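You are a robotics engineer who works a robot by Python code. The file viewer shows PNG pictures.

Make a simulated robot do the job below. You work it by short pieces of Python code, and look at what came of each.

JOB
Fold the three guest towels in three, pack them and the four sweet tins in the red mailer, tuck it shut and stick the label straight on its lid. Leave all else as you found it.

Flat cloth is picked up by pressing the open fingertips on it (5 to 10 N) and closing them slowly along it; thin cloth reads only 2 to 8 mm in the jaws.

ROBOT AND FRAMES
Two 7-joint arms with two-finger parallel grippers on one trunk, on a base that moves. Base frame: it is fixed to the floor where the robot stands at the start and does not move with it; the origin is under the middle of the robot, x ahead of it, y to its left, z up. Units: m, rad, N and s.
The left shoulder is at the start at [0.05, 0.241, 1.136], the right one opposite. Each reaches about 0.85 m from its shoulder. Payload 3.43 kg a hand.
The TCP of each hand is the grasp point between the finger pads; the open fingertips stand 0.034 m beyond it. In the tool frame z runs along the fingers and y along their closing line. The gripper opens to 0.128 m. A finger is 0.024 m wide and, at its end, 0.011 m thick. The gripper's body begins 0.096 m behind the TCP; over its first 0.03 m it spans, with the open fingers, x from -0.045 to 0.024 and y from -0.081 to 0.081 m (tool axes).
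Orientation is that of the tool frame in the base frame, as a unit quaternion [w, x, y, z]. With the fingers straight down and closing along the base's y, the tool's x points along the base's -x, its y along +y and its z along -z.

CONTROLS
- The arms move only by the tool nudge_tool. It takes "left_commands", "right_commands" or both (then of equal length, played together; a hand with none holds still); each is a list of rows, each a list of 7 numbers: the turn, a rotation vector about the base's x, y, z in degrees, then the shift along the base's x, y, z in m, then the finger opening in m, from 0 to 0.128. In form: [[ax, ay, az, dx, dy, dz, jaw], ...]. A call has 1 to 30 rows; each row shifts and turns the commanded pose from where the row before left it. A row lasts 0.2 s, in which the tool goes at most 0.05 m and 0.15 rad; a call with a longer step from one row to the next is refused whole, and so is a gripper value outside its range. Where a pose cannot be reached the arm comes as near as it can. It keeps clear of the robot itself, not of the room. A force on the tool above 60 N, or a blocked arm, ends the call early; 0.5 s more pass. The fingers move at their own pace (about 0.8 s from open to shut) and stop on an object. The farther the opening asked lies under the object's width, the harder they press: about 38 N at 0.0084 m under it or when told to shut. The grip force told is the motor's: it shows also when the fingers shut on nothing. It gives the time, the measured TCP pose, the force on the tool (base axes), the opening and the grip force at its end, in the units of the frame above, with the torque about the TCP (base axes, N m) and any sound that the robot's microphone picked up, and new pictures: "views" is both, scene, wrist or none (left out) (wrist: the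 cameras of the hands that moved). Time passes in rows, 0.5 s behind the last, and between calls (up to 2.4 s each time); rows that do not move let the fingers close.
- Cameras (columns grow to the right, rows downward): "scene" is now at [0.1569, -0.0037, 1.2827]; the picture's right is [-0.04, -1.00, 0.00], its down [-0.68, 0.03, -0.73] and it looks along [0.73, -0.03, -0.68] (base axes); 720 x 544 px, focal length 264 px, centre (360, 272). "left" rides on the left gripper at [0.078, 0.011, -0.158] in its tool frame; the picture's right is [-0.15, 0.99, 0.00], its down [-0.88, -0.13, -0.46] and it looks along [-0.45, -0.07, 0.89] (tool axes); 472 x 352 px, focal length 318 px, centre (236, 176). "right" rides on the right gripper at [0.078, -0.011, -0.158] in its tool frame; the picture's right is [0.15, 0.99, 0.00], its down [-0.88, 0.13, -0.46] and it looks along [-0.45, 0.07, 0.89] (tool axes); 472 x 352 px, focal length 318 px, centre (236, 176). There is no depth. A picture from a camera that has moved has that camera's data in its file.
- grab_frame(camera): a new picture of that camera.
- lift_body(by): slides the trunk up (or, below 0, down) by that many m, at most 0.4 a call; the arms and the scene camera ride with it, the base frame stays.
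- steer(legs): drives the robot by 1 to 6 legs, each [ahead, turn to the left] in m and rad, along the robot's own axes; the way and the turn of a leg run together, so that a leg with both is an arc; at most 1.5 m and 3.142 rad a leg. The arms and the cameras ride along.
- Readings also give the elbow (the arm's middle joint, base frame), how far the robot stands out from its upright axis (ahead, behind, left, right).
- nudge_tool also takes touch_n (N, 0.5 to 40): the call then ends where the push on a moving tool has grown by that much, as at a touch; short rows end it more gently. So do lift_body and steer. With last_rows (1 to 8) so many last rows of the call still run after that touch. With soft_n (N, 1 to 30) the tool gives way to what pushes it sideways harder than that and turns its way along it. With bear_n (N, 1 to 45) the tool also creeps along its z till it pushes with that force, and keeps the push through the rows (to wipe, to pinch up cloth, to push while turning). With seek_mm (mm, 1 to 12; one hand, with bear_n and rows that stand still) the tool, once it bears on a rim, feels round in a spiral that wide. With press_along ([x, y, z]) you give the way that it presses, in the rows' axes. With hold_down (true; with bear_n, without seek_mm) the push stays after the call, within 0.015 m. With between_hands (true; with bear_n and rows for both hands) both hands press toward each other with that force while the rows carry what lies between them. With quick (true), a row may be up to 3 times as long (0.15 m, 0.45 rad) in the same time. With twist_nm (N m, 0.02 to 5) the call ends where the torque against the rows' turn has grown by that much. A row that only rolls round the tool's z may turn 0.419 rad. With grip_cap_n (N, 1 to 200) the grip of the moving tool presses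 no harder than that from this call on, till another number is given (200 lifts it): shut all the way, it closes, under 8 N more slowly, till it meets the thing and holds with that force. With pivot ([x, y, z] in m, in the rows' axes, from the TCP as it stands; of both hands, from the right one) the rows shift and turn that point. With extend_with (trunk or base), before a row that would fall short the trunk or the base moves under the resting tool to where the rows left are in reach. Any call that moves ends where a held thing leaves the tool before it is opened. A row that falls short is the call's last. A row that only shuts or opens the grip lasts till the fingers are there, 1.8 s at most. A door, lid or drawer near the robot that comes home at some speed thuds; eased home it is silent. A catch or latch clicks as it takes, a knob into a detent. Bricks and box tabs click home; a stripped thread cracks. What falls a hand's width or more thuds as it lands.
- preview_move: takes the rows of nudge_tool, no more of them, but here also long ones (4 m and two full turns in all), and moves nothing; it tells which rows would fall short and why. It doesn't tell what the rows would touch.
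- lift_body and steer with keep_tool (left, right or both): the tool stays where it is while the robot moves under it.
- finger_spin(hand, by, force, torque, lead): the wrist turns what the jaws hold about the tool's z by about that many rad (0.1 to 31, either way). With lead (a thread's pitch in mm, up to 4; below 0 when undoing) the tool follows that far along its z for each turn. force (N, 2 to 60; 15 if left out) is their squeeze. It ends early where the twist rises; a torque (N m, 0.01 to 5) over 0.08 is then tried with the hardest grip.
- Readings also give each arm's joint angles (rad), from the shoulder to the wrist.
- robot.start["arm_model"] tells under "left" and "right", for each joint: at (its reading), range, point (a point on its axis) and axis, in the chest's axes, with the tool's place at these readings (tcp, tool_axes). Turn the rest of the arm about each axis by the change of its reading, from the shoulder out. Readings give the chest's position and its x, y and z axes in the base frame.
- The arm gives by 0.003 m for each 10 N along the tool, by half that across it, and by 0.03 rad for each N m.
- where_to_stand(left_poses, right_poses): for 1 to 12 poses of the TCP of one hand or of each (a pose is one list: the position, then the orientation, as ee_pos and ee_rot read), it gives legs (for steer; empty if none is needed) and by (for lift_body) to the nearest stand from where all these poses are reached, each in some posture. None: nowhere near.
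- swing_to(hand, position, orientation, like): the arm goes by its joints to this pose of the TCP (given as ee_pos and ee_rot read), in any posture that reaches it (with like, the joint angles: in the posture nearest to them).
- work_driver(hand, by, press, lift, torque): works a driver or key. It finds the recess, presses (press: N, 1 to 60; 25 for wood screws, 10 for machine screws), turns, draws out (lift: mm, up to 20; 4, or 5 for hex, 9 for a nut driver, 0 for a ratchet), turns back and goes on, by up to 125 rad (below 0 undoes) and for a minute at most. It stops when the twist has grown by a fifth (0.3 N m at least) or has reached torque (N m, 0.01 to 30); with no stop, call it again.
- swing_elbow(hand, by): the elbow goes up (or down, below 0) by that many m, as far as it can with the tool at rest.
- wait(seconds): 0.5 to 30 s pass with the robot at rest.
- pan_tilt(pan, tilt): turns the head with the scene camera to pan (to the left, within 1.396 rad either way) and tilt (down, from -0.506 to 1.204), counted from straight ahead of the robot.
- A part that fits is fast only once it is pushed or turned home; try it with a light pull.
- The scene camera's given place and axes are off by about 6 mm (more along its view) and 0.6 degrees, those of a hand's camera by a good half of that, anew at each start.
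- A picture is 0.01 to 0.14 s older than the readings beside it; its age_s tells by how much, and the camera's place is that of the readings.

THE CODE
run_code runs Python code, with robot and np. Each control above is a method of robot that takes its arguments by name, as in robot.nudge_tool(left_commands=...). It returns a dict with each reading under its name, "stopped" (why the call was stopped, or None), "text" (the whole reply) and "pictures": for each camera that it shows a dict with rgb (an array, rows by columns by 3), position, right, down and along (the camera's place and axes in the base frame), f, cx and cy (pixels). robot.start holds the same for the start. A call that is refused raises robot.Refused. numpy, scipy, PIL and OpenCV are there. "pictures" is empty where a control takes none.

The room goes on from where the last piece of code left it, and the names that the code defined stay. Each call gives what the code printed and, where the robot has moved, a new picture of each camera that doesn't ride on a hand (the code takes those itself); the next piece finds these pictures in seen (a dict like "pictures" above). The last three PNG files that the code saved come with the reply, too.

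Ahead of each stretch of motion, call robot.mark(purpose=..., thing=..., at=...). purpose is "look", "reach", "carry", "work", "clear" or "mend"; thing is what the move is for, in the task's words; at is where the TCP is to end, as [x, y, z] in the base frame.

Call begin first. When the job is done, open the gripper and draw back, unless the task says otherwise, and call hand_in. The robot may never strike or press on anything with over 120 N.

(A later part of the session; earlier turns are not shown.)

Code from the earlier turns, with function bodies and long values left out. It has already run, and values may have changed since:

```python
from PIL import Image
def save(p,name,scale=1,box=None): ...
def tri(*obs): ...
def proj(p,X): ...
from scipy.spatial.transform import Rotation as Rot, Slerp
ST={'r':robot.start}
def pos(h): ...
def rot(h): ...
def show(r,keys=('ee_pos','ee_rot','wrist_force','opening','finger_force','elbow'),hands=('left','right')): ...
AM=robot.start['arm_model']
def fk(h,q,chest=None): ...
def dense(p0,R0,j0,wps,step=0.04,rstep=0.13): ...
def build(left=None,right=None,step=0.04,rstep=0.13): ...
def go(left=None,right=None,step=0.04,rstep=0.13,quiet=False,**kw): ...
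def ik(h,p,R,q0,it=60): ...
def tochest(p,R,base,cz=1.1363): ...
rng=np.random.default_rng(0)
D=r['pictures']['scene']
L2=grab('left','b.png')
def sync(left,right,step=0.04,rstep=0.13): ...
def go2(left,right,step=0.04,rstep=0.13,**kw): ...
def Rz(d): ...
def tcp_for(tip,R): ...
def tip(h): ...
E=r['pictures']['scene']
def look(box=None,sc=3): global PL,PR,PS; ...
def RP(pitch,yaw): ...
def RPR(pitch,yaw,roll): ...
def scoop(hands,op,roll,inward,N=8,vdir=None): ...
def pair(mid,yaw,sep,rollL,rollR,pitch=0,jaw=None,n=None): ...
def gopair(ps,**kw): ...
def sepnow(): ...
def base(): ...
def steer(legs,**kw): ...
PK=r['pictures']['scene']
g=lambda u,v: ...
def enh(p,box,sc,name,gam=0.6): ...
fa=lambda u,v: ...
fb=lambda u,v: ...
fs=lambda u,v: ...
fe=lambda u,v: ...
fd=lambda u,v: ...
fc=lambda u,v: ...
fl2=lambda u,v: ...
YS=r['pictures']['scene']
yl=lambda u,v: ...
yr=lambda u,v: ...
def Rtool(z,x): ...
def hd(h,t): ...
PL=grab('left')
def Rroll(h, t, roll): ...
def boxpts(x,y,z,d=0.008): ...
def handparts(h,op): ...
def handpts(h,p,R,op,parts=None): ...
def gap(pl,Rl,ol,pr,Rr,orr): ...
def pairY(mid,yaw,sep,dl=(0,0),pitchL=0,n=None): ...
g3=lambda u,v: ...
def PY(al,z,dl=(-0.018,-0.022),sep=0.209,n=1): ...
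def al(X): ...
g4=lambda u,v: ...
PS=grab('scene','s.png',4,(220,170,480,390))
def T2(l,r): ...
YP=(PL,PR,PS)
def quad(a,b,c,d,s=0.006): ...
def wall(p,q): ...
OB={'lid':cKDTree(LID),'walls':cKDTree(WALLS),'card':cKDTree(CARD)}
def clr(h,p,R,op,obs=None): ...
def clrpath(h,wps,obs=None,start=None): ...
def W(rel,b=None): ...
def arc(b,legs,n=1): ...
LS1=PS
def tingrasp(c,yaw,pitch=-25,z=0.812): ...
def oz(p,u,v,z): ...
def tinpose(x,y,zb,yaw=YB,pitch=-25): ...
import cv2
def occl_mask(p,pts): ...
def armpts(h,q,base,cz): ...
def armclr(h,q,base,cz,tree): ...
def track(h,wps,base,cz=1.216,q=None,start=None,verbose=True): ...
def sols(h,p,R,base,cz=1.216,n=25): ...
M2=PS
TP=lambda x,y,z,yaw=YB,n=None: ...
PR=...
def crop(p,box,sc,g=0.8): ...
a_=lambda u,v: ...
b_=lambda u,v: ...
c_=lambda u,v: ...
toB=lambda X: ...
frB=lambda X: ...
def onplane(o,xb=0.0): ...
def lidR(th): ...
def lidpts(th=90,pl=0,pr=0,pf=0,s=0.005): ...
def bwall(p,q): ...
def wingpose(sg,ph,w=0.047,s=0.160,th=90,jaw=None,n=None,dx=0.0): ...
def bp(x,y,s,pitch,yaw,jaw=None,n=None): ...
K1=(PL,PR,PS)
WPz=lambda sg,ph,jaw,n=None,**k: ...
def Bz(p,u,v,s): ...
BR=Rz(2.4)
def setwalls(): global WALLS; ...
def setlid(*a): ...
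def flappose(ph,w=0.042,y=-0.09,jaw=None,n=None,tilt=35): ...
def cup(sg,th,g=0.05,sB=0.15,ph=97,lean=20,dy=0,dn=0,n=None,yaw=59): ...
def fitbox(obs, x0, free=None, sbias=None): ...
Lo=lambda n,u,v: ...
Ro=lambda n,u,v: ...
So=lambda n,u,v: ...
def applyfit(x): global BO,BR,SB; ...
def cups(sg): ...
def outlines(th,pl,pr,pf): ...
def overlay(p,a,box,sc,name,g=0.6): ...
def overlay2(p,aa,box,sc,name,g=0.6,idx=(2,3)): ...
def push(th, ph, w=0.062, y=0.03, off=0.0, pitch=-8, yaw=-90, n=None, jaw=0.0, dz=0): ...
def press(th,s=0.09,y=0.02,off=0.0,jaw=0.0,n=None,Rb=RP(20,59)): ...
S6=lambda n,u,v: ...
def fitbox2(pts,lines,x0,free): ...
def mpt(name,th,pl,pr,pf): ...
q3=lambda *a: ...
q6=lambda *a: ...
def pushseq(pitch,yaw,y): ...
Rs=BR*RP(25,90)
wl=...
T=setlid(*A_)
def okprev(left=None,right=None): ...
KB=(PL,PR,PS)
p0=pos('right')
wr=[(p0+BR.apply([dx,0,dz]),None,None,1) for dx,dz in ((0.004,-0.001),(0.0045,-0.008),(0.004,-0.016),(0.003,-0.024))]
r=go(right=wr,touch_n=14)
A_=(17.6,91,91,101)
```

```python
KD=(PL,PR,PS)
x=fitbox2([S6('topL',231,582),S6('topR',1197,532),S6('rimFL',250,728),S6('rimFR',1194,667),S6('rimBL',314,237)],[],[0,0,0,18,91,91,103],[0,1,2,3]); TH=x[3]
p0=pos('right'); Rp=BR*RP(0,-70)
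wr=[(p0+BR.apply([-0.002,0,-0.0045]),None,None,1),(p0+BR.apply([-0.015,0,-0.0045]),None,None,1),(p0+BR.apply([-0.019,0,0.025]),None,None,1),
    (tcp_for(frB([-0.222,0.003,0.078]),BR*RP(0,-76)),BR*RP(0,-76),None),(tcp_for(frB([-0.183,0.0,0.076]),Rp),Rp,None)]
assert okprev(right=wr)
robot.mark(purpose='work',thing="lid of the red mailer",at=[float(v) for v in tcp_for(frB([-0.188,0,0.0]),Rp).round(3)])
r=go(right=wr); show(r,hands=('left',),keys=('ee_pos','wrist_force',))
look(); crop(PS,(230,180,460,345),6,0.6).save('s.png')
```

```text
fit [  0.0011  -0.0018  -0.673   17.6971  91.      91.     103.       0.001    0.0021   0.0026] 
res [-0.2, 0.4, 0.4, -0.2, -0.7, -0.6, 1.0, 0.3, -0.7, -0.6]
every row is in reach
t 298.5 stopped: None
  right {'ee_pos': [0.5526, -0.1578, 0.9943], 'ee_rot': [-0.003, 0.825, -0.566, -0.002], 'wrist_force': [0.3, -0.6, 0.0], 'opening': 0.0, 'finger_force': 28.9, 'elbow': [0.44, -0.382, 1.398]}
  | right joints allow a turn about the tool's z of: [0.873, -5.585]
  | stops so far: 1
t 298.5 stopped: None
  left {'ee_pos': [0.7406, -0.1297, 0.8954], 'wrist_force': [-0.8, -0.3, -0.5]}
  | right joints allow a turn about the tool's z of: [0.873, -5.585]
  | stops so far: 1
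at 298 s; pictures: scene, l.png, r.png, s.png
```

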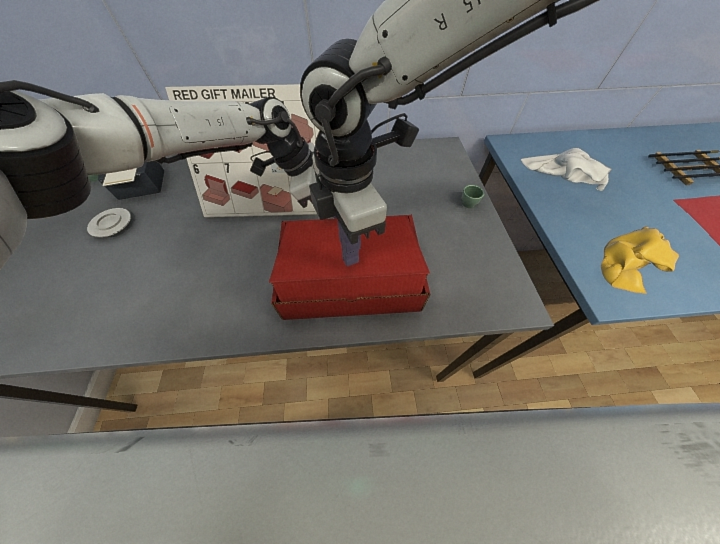

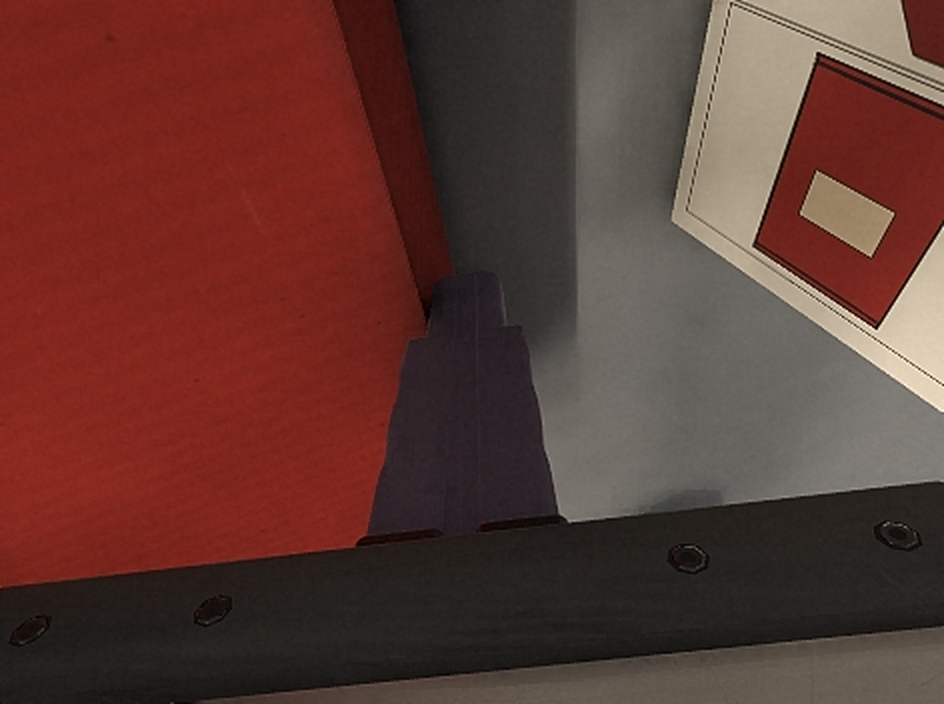

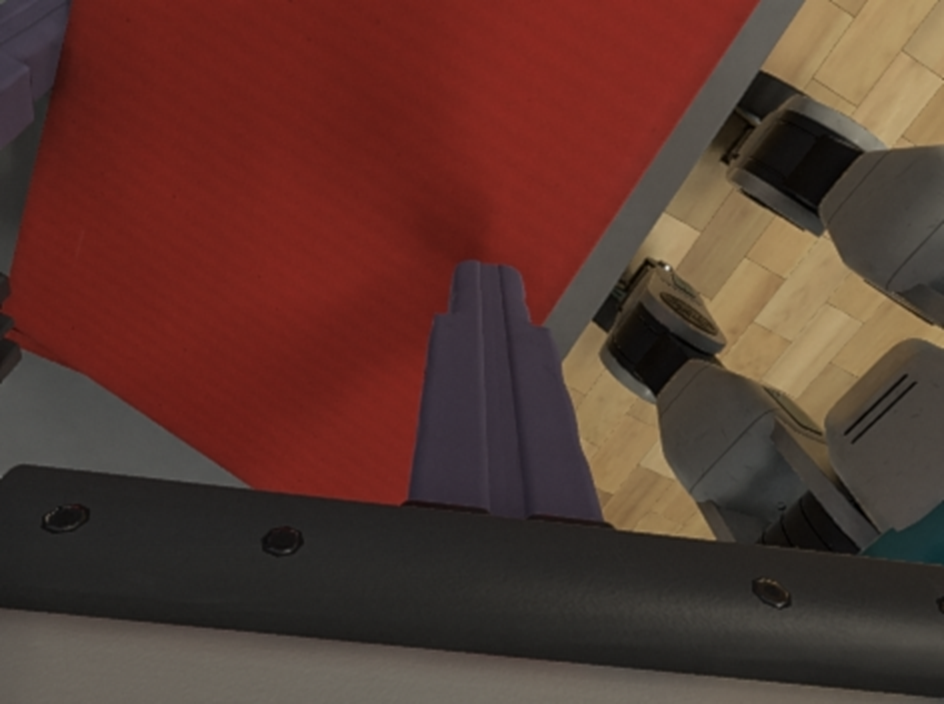

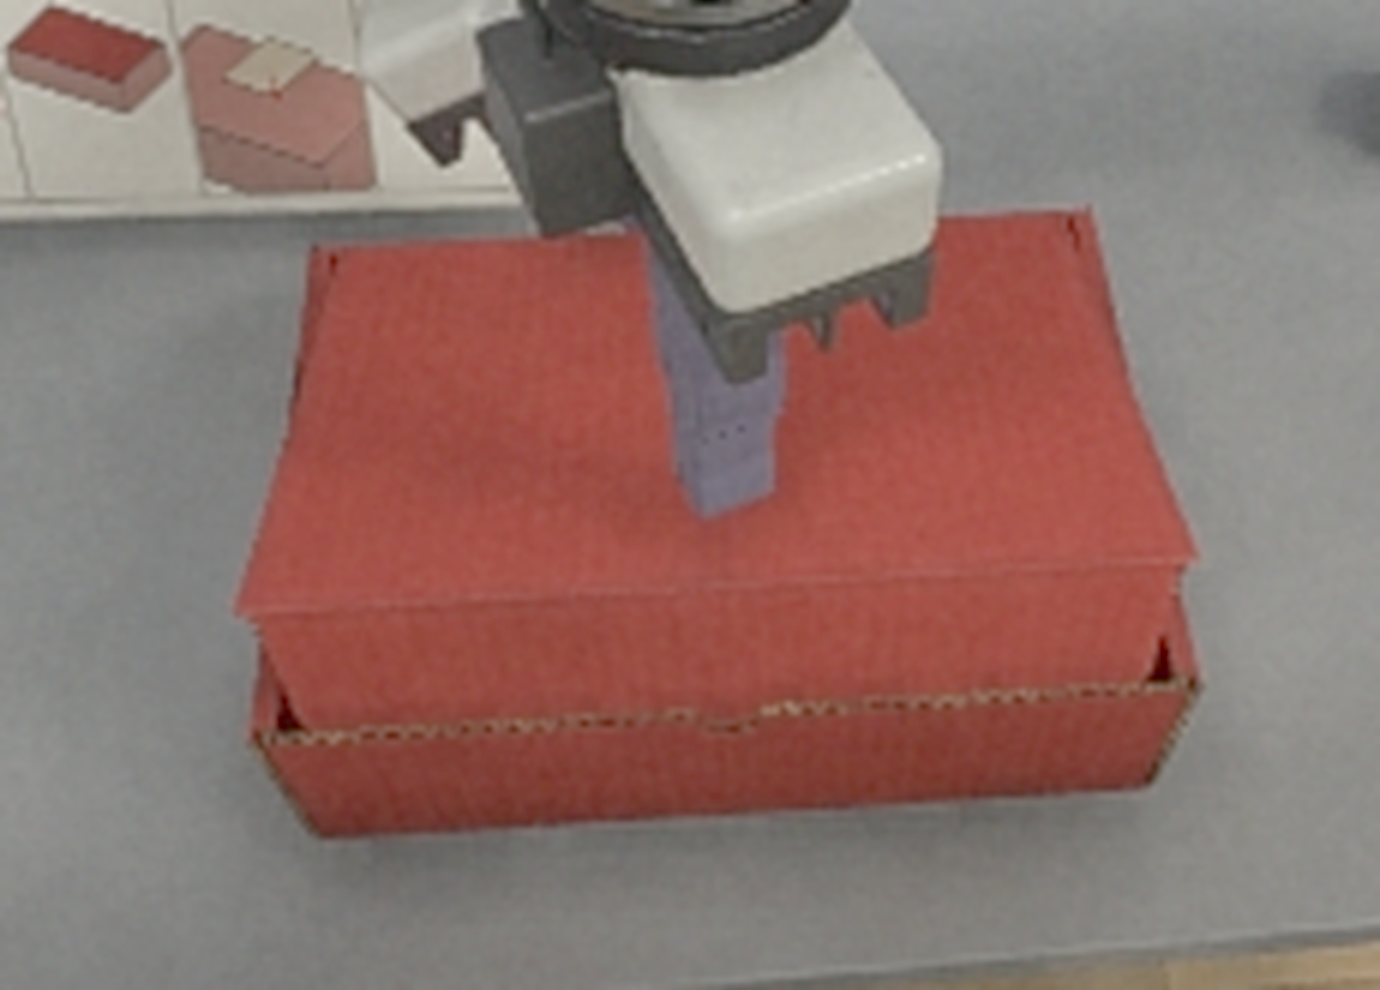

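```python
BO=frB([-0.003,-0.0015,0]); BR=BR*Rz(-0.6); setwalls()
print(toB(tip('right')).round(4))
tp=lambda x_,z_,n=None:(tcp_for(frB([x_,0.001,z_]),Rp),Rp,None,n)
r=go(right=[tp(-0.180,0.058,1),tp(-0.184,0.042,1),tp(-0.187,0.026,1),tp(-0.188,0.014,1)])
assert r['stopped'] is None and abs(r['right_wrist_force'][2])<12
r=go(right=[tp(-0.189,0.005,1),tp(-0.189,-0.003,1)],touch_n=12)
print(toB(tip('right')).round(4))
look(); crop(PS,(230,180,460,345),6,0.6).save('s.png')
```

```text
[-0.1758  0.      0.0753]
t 299.7 stopped: None
  right {'ee_pos': [0.5399, -0.1561, 0.9333], 'ee_rot': [0.0, 0.822, -0.57, 0.001], 'wrist_force': [0.2, -0.4, 1.8], 'opening': 0.0, 'finger_force': 29.1, 'elbow': [0.453, -0.357, 1.375]}
  | right joints allow a turn about the tool's z of: [0.698, -5.585]
  | stops so far: 1
t 300.8 stopped: None
  right {'ee_pos': [0.5394, -0.1564, 0.916], 'ee_rot': [0.0, 0.822, -0.569, 0.002], 'wrist_force': [-0.6, 0.6, 3.1], 'opening': 0.0, 'finger_force': 29.1, 'elbow': [0.457, -0.352, 1.365]}
  | right joints allow a turn about the tool's z of: [0.698, -5.585]
  | stops so far: 1
[-0.1889  0.0011 -0.003 ]
at 301 s; pictures: scene, l.png, r.png, s.png
```

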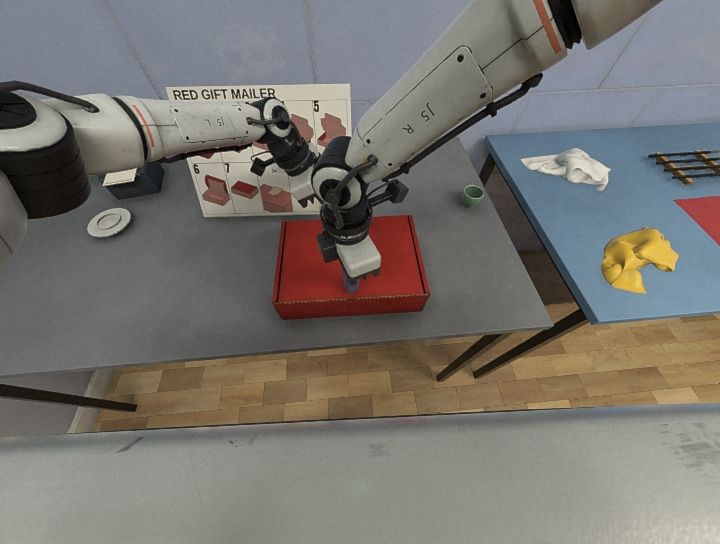

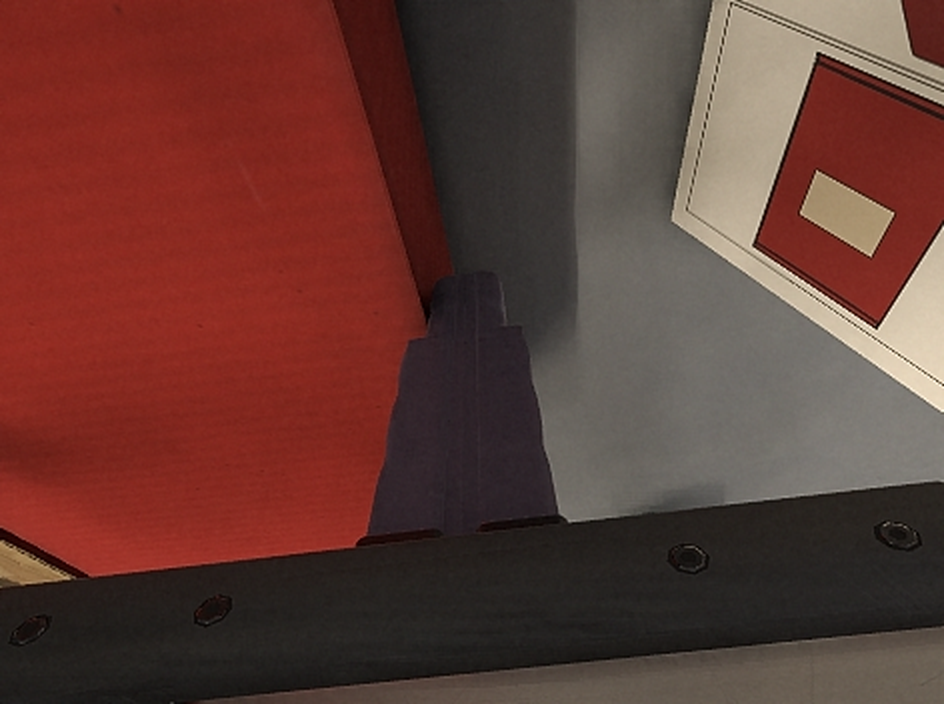

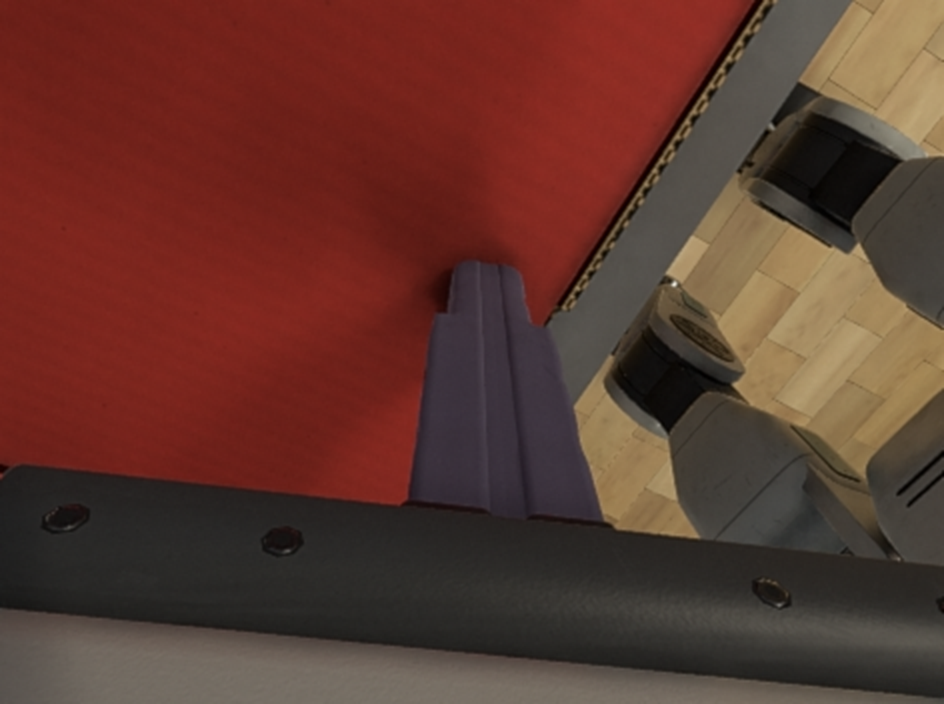

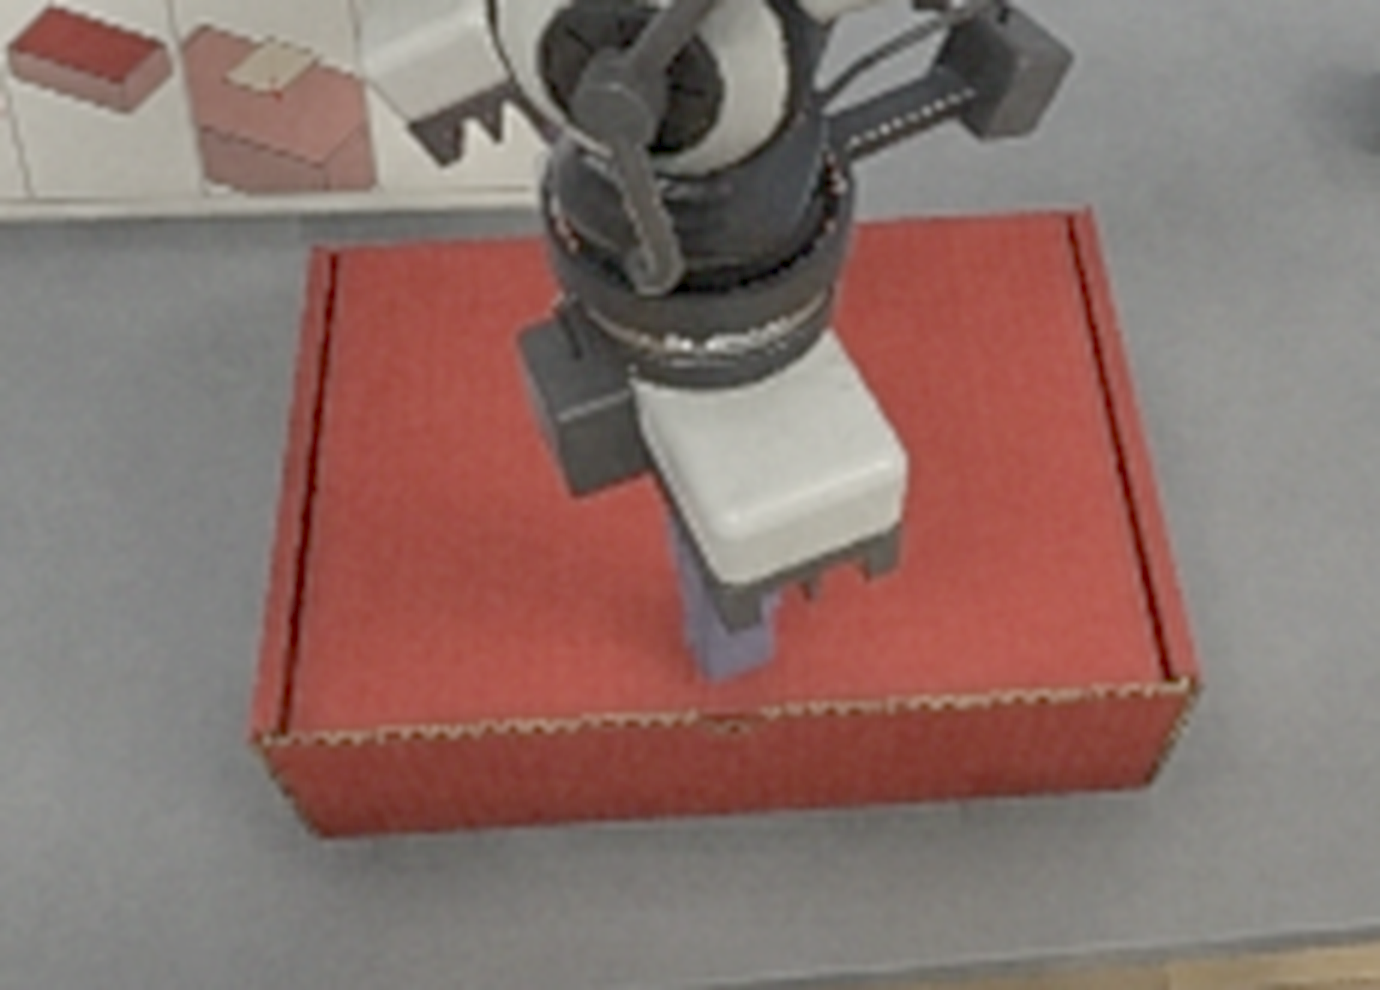

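```python
KE=(PL,PR,PS)
# rectify the card's last panel from the left hand's picture, through the card's plane
c0,c1,c2=np.array((.837,.246,.801)),np.array((.837,-.2,.801)),np.array((.991,.24,1.066))
crop(KB[0],(320,0,472,200),6).save('a.png')
ims=[]
for p in (LS1,YP[2],M2,D,E,YS,PK,K1[2]):
    c=proj(p,[0.97,0.48,0.85]); d=np.linalg.norm(np.array(p['position'])-[0.97,0.48,0.85]); h=int(38*0.75/((np.array([0.97,0.48,0.85])-p['position'])@p['along']))
    box=(int(c[0])-h,int(c[1])-h,int(c[0])+h,int(c[1])+h); print(np.round(p['position'],2),box)
    ims.append(Image.fromarray(p['rgb']).crop(box).resize((480,480),Image.LANCZOS).point(lambda x:int(255*(x/255)**0.65)))
M=Image.new('RGB',(1920,960))
for i,im in enumerate(ims): M.paste(im,(480*(i%4),480*(i//4)))
M.save('b.png')
save(L2,'c.png',2)
```

```text
[0.25 0.37 1.34] (448, 141, 522, 215)
[0.35 0.21 1.34] (69, 207, 161, 299)
[ 0.36 -0.07  1.34] (246, 115, 312, 181)
[0.38 0.33 1.29] (368, 240, 444, 316)
[0.37 0.28 1.26] (233, 121, 317, 205)
[0.38 0.37 1.34] (390, 154, 468, 232)
[0.36 0.34 1.34] (357, 144, 433, 220)
[ 0.28 -0.16  1.34] (87, 139, 161, 213)
at 301 s; pictures: a.png, b.png, c.png
```

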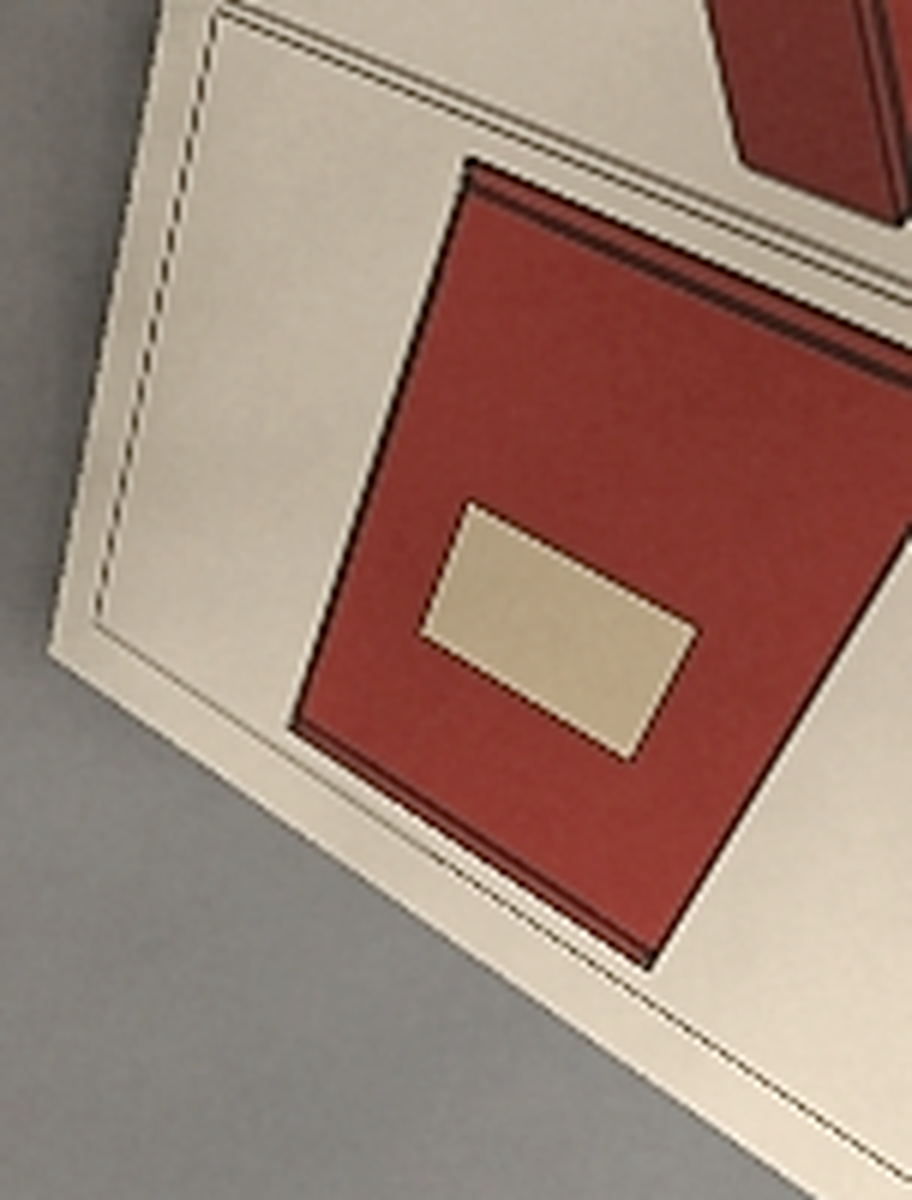

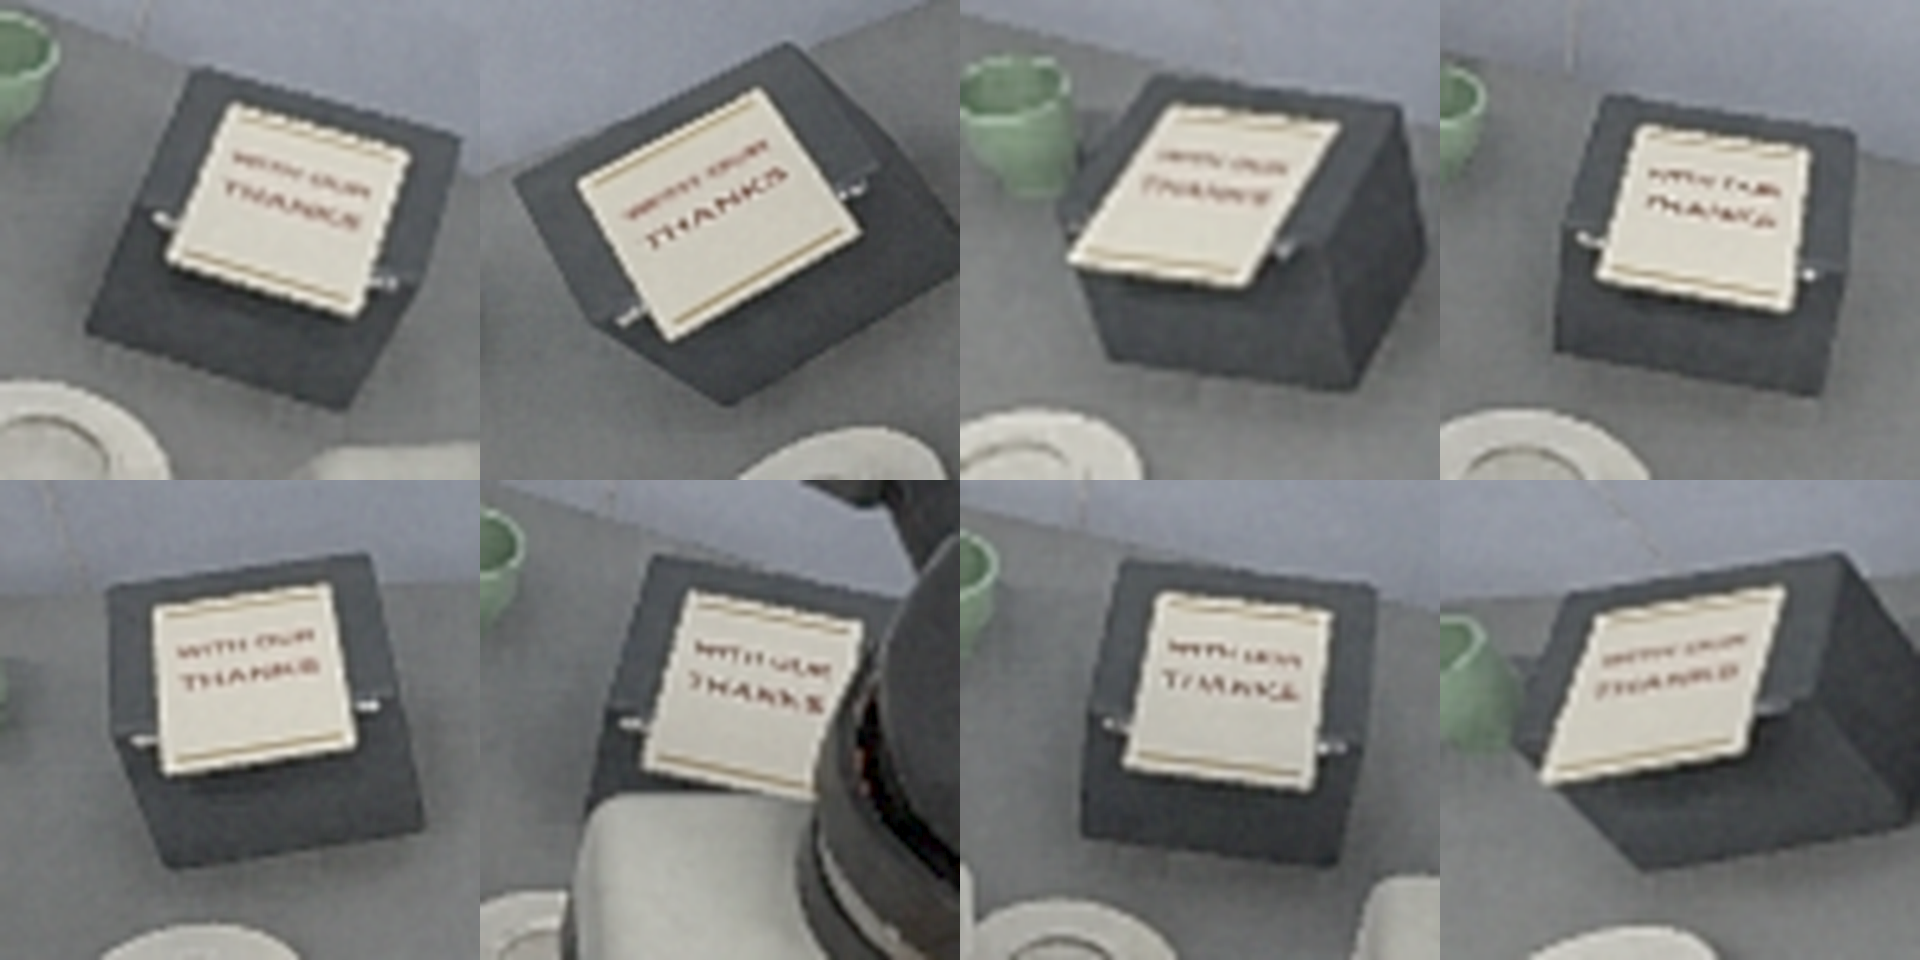

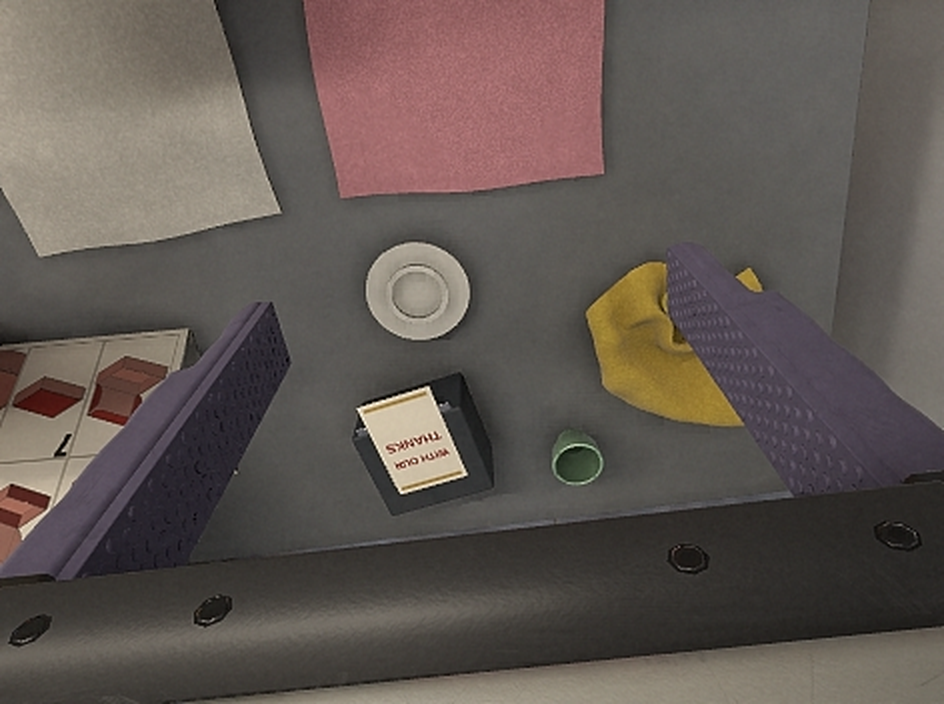

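```python
def tl(p,box,i):
    s=(box[2]-box[0])/480
    return lambda u,v:(p,box[0]+(u-480*(i%4))*s,box[1]+(v-480*(i//4))*s)
t0=tl(LS1,(448,141,522,215),0);t1=tl(YP[2],(69,207,161,299),1);t2=tl(M2,(246,115,312,181),2);t4=tl(E,(233,121,317,205),4);h2=lambda u,v:(L2,u/2,v/2)
LP={'FL':[t0(231,101),t1(577,182),t2(1172,105),t4(152,606),h2(467,474)],'FR':[t0(410,153),t1(761,87),t2(1342,121),t4(332,583),h2(401,494)],
'NR':[t0(355,320),t1(862,235),t2(1247,289),t4(356,744),h2(358,407)],'NL':[t0(165,262),t1(670,343),t2(1068,262),t4(165,776),h2(429,386)],
'dBL':[t0(195,67),t1(513,177),t2(1157,73),t4(105,587),h2(494,487)],'dBR':[t0(463,137),t1(790,42),t2(1398,103),t4(370,553),h2(393,515)],
'dFL':[t0(141,205),t1(590,324),t4(110,733),h2(461,406)],'dFR':[t0(418,282),t1(880,165),t4(395,694),h2(351,437)],
'bFL':[t0(85,329),t1(725,407),t2(1108,358),t4(168,870),h2(461,373)],'bFR':[t0(346,410),t2(1352,392),t4(425,826)],'barL':[t0(153,215),t1(617,323),t4(131,743),h2(455,407)],'barR':[t0(397,284),t1(866,186),t4(380,705),h2(356,434)]}
LX={}
for k,o in LP.items():
    LX[k],e=tri(*o); print(k,LX[k].round(4),e)
for a,b_2 in (('NL','FL'),('NR','FR'),('NR','NL'),('FR','FL'),('dFR','dFL'),('dFL','dBL')):
    d=LX[b_2]-LX[a]; print(a,b_2,round(np.linalg.norm(d),4),round(np.degrees(np.arctan2(d[1],d[0])),1),round(np.degrees(np.arcsin(d[2]/np.linalg.norm(d))),1))
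# card panel: three lid corners plus two edge lines
def inter(a,b_,c,d):
    l1=np.cross([*a,1],[*b_,1]); l2=np.cross([*c,1],[*d,1]); q=np.cross(l1,l2); return q[:2]/q[2]
c4=inter((468,157),(912,347),(650,970),(912,522))
H=cv2.getPerspectiveTransform(np.float32([(468,157),(289,725),(650,970),c4]),np.float32([(0.1545,-0.2135),(-0.1545,-0.2135),(-0.1545,0.0015),(0.1545,0.0015)]))
q=cv2.perspectiveTransform(np.float32([[(469,500),(699,630),(632,764),(418,634)]]),H)[0]; print(q.round(4),q.mean(0).round(4))
```

```text
FL [1.0102 0.5166 0.8789] [0.003, 0.0035, 0.0025, 0.0008, 0.0028]
FR [1.0304 0.442  0.8764] [0.0012, 0.0028, 0.0038, 0.0006, 0.0034]
NR [0.9171 0.4191 0.8733] [0.0005, 0.0024, 0.0014, 0.0012, 0.0009]
NL [0.9001 0.4938 0.8745] [0.001, 0.0029, 0.0025, 0.0008, 0.0004]
dBL [1.0346 0.5428 0.874 ] [0.0018, 0.0031, 0.0036, 0.0016, 0.0029]
dBR [1.0574 0.4283 0.8748] [0.0019, 0.0036, 0.0028, 0.0008, 0.0025]
dFL [0.9277 0.5203 0.8736] [0.002, 0.002, 0.0015, 0.0012]
dFR [0.9509 0.4059 0.8746] [0.0024, 0.0023, 0.0006, 0.0007]
bFL [0.9291 0.52   0.8042] [0.0026, 0.0029, 0.0024, 0.0011, 0.0009]
bFR [0.953  0.4057 0.8063] [0.0003, 0.0005, 0.0008]
barL [0.9305 0.5144 0.8682] [0.003, 0.0027, 0.0013, 0.0006]
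barR [0.9467 0.4126 0.8728] [0.0024, 0.0029, 0.0006, 0.0017]
NL FL 0.1125 11.7 2.2
NR FR 0.1156 11.5 1.5
NR NL 0.0767 102.8 0.9
FR FL 0.0773 105.2 1.8
dFR dFL 0.1167 101.5 -0.4
dFL dBL 0.1092 11.9 0.2
[[ 0.0163 -0.1621]
 [ 0.0151 -0.0482]
 [-0.0601 -0.0477]
 [-0.0606 -0.163 ]] [-0.0223 -0.1052]
at 301 s; pictures: none, as the robot has not moved
```

```python
LH=11.7
Rl=Rroll(LH,81,90); print(Rl.as_matrix().round(2))
Rr=RP(-22,35)
pr,pl=pos('right'),pos('left')
wr=[(pr+[0,0,0.025],None,None,1),(pr+[0.02,-0.04,0.06],BR*RP(-5,-40),None),(tcp_for([0.63,-0.29,0.955],Rr),Rr,None)]
wl=[(pl+[0.004,0.008,0.03],None,None,1),(tcp_for([0.735,-0.03,0.935],Rroll(-20,30,110)),Rroll(-20,30,110),0.01),(tcp_for([0.72,0.22,0.93],Rroll(10,70,90)),Rroll(10,70,90),0.03)]
T=setlid(0,90,90,90); O_={'lid':T['lid'],'walls':OB['walls'],'card':OB['card']}
print(clrpath('left',[(w[0],w[1] or rot('left'),0.02) for w in wl[1:]],O_,start=(wl[0][0],rot('left'),0)))
l_,r_=sync(wl,wr); print(min(gap(a[0],a[1],a[2],c[0],c[1],c[2]) for a,c in zip(dense(pl,rot('left'),0,l_),dense(pr,rot('right'),0,r_))))
okprev(wl,wr)
LF=(LX['NR']+LX['NL'])/2-[0,0,0.002]; ld=Rz(LH).apply([1,0,0])
pg=tcp_for(LF+0.02*ld,Rl); print(LF,pg)
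for bx in (0.21,0.232): print(bx,sols('left',pg,Rl,[bx,-0.153,-0.017],1.218)[:1])
```

```text
[[-0.2   0.15  0.97]
 [ 0.98  0.03  0.2 ]
 [ 0.    0.99 -0.16]]
{'lid': (0.01, 'f-'), 'walls': (0.009, 'f-'), 'card': (0.118, 'f+')}
0.06660420119991005
left hand would fall short: row 14, 15, 16, 17 (row 14: joint 5, 7 at its end (1 is at the shoulder); short by 0.022 m and 0.087 rad; another posture of the arm reaches the last pose; with extend_with the robot looks for a place from which the rows are in reach)
[0.9086 0.4565 0.8719] [0.8953 0.4537 0.8772]
0.21 [(1.01, 0.319, array([ 0.59,  0.61, -0.01,  0.56, -0.65,  0.32, -0.46]), array([0.42, 0.26, 1.02]))]
0.232 [(1.17, 0.38, array([ 0.77,  0.95, -1.28,  0.75, -1.69, -0.43,  1.65]), array([0.43, 0.33, 1.08]))]
at 301 s; pictures: scene
```

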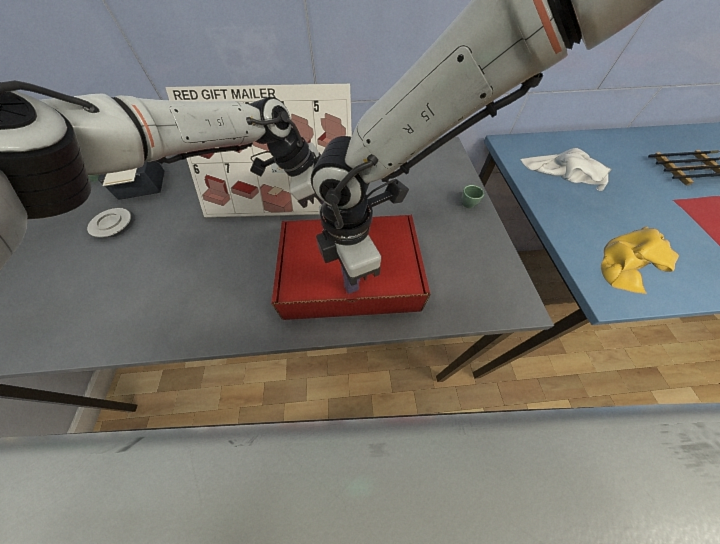

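```python
def allsols(h,p,R,base,cz=1.218,n=60):
    pc,Rc=tochest(p,R,base,cz); rg=np.array(AM[h]['range']); out=[]; qn=np.array(ST['r'][h+'_joint angles'])
    for i in range(n):
        q0=qn+rng.normal(0,0.4,7); q0[4]=rng.uniform(-2.6,2.6); q0[5]=rng.uniform(-1.5,1.5); q0[6]=rng.uniform(-2.6,2.6)
        q,e,pts=ik(h,pc,Rc,q0)
        if e<1e-3 and q[2]<-0.6: out.append((round(float(np.min(np.minimum(q-rg[:,0],rg[:,1]-q)[[0,1,2,4,5,6]])),2),q.round(2),armpts(h,q,base,cz)[3].round(2)))
    return out
print(ST['r']['left_joint angles'])
for roll in (90,-90):
    for nm,tp_,Rq,bs in (('pick',LF+0.02*ld,Rroll(LH,81,roll),[0.232,-0.153,-0.017]),('place',frB([-0.142,-0.022,0.02]),Rroll(0,65,roll),[0.06,-0.15,-0.017])):
        s=allsols('left',tcp_for(tp_,Rq),Rq,bs); print(roll,nm,len(s))
        for sg in (1,-1):
            for t in sorted([t for t in s if t[1][5]*sg>0],key=lambda t:t[1][2])[::4][:4]: print('    ',t)
```

```text
[1.583, 0.18, -2.077, 0.874, -0.801, 0.967, 2.023]
90 pick 43
     (0.03, array([ 1.26,  0.84, -2.54,  0.75,  2.19,  0.76, -1.34]), array([0.49, 0.31, 1.14]))
     (0.24, array([ 1.19,  0.89, -2.32,  0.75,  2.07,  0.7 , -1.39]), array([0.48, 0.32, 1.13]))
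     (1.06, array([ 0.86,  0.96, -1.5 ,  0.75,  1.6 ,  0.49, -1.49]), array([0.44, 0.33, 1.09]))
     (0.03, array([ 1.26,  0.84, -2.54,  0.75, -0.95, -0.76,  1.8 ]), array([0.49, 0.31, 1.14]))
     (0.05, array([ 1.25,  0.85, -2.51,  0.75, -0.96, -0.75,  1.8 ]), array([0.49, 0.31, 1.13]))
     (0.1, array([ 1.24,  0.86, -2.47,  0.75, -0.99, -0.74,  1.78]), array([0.49, 0.31, 1.13]))
     (0.27, array([ 1.18,  0.89, -2.29,  0.75, -1.09, -0.69,  1.74]), array([0.48, 0.32, 1.13]))
90 place 38
     (0.03, array([ 1.85, -0.37, -2.51,  1.82, -2.46,  1.4 , -2.03]), array([ 0.39, -0.04,  1.28]))
     (0.21, array([ 1.66, -0.17, -2.34,  1.82, -2.65,  1.56, -2.27]), array([0.42, 0.02, 1.23]))
     (0.03, array([ 1.85, -0.37, -2.51,  1.82,  0.68, -1.4 ,  1.11]), array([ 0.39, -0.04,  1.28]))
     (0.08, array([ 1.81, -0.32, -2.47,  1.82,  0.64, -1.44,  1.06]), array([ 0.4 , -0.02,  1.27]))
     (0.28, array([ 1.61, -0.12, -2.29,  1.82,  0.43, -1.59,  0.81]), array([0.42, 0.03, 1.22]))
     (0.31, array([ 1.31,  0.08, -2.01,  1.82,  0.14, -1.69,  0.46]), array([0.41, 0.09, 1.13]))
-90 pick 31
     (0.03, array([ 1.25,  0.84, -2.53,  0.75,  2.19,  0.75,  1.8 ]), array([0.49, 0.31, 1.14]))
     (0.68, array([ 1.03,  0.95, -1.89,  0.75,  1.82,  0.59,  1.68]), array([0.45, 0.33, 1.11]))
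     (1.04, array([ 0.87,  0.96, -1.52,  0.75,  1.61,  0.5 ,  1.65]), array([0.44, 0.33, 1.09]))
     (1.32, array([ 0.69,  0.93, -1.08,  0.75,  1.29,  0.38,  1.68]), array([0.42, 0.32, 1.07]))
     (0.03, array([ 1.26,  0.84, -2.54,  0.75, -0.95, -0.76, -1.34]), array([0.49, 0.31, 1.14]))
     (0.04, array([ 1.25,  0.84, -2.52,  0.75, -0.96, -0.75, -1.34]), array([0.49, 0.31, 1.14]))
     (0.06, array([ 1.25,  0.85, -2.5 ,  0.75, -0.97, -0.75, -1.35]), array([0.49, 0.31, 1.13]))
     (0.13, array([ 1.23,  0.87, -2.44,  0.75, -1.01, -0.73, -1.37]), array([0.48, 0.31, 1.13]))
-90 place 58
     (0.03, array([ 1.85, -0.37, -2.51,  1.82, -2.46,  1.4 ,  1.11]), array([ 0.39, -0.04,  1.28]))
     (0.21, array([ 1.66, -0.17, -2.34,  1.82, -2.65,  1.56,  0.88]), array([0.42, 0.02, 1.23]))
     (0.03, array([ 1.48, -0.02, -2.17,  1.82, -2.83,  1.65,  0.66]), array([0.42, 0.06, 1.18]))
     (0.03, array([ 0.82,  0.18, -1.53,  1.82,  2.83,  1.65, -0.05]), array([0.34, 0.12, 1.01]))
     (0.03, array([ 1.85, -0.37, -2.51,  1.82,  0.68, -1.4 , -2.03]), array([ 0.39, -0.04,  1.28]))
     (0.03, array([ 1.85, -0.37, -2.51,  1.82,  0.68, -1.4 , -2.03]), array([ 0.39, -0.04,  1.28]))
     (0.07, array([ 1.81, -0.33, -2.48,  1.82,  0.64, -1.44, -2.08]), array([ 0.4 , -0.03,  1.27]))
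     (0.11, array([ 1.78, -0.29, -2.45,  1.82,  0.61, -1.47, -2.12]), array([ 0.4 , -0.02,  1.26]))
at 301 s; pictures: none, as the robot has not moved
```

```python
wl=[(pl+[0.004,0.008,0.03],None,None,1),(pl+[-0.005,0.04,0.075],None,0.015),(pl+[-0.015,0.09,0.10],None,0.03)]
assert okprev(wl,wr)
robot.mark(purpose='clear',thing="lid of the red mailer",at=[float(v) for v in wr[-1][0].round(3)])
r=go2(wl,wr)
look(); crop(PS,(230,180,460,345),6,0.6).save('s.png')
q0=np.array(r['left_joint angles']); bs=ST['base']
Rsw=Rroll(LH,78,90); psw=tcp_for(LF-0.075*ld+[-0.09,0,0.05],Rsw)
pc,Rc=tochest(psw,Rsw,bs,1.218); q1,e,_=ik('left',pc,Rc,[1.1,0.95,-2.0,1.2,-1.2,-0.7,1.7]); print(q0,q1.round(2),e)
Zr=Rot.from_euler('z',bs[2])
for s in np.linspace(0,1,9):
    t,Rt,pts,_=fk('left',q0+s*(q1-q0)); p=Zr.apply(t)+[bs[0],bs[1],1.218]; R=Zr*Rot.from_matrix(Rt)
    print(p.round(3),handpts('left',p,R,0.03)[:,2].min().round(3),clr('left',p,R,0.03,O_)['card'])
```

```text
every row is in reach
t 304.5 stopped: None
  left {'ee_pos': [0.7265, -0.0402, 0.995], 'ee_rot': [0.155, 0.686, 0.694, -0.152], 'wrist_force': [-1.0, -0.7, -0.4], 'opening': 0.0292, 'finger_force': 0.1, 'elbow': [0.474, 0.208, 1.283]}
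  right {'ee_pos': [0.6196, -0.2984, 0.9866], 'ee_rot': [-0.059, 0.936, 0.295, 0.182], 'wrist_force': [0.4, 0.3, 0.8], 'opening': 0.0, 'finger_force': 29.5, 'elbow': [0.405, -0.59, 1.318]}
  | left joints allow a turn about the tool's z of: [5.061, -1.222]
  | right joints allow a turn about the tool's z of: [2.269, -3.491]
  | stops so far: 1
[ 1.834  0.459 -2.112  1.161 -0.764  1.07   2.019] [ 1.26  1.39 -2.03  1.46 -1.02 -0.62  1.19] 0.00015419239725000366
[ 0.728 -0.043  0.994] 0.958 (0.151, 'f+')
[ 0.76  -0.01   0.967] 0.928 (0.108, 'f+')
[0.785 0.034 0.943] 0.902 (0.072, 'f+')
[0.803 0.088 0.924] 0.881 (0.047, 'f+')
[0.81  0.151 0.909] 0.866 (0.035, 'f+')
[0.805 0.221 0.901] 0.859 (0.039, 'f+')
[0.787 0.294 0.901] 0.86 (0.066, 'f-')
[0.756 0.366 0.91 ] 0.872 (0.137, 'f-')
[0.713 0.434 0.929] 0.881 (0.224, 'f-')
at 304 s; pictures: scene, l.png, r.png, s.png
```

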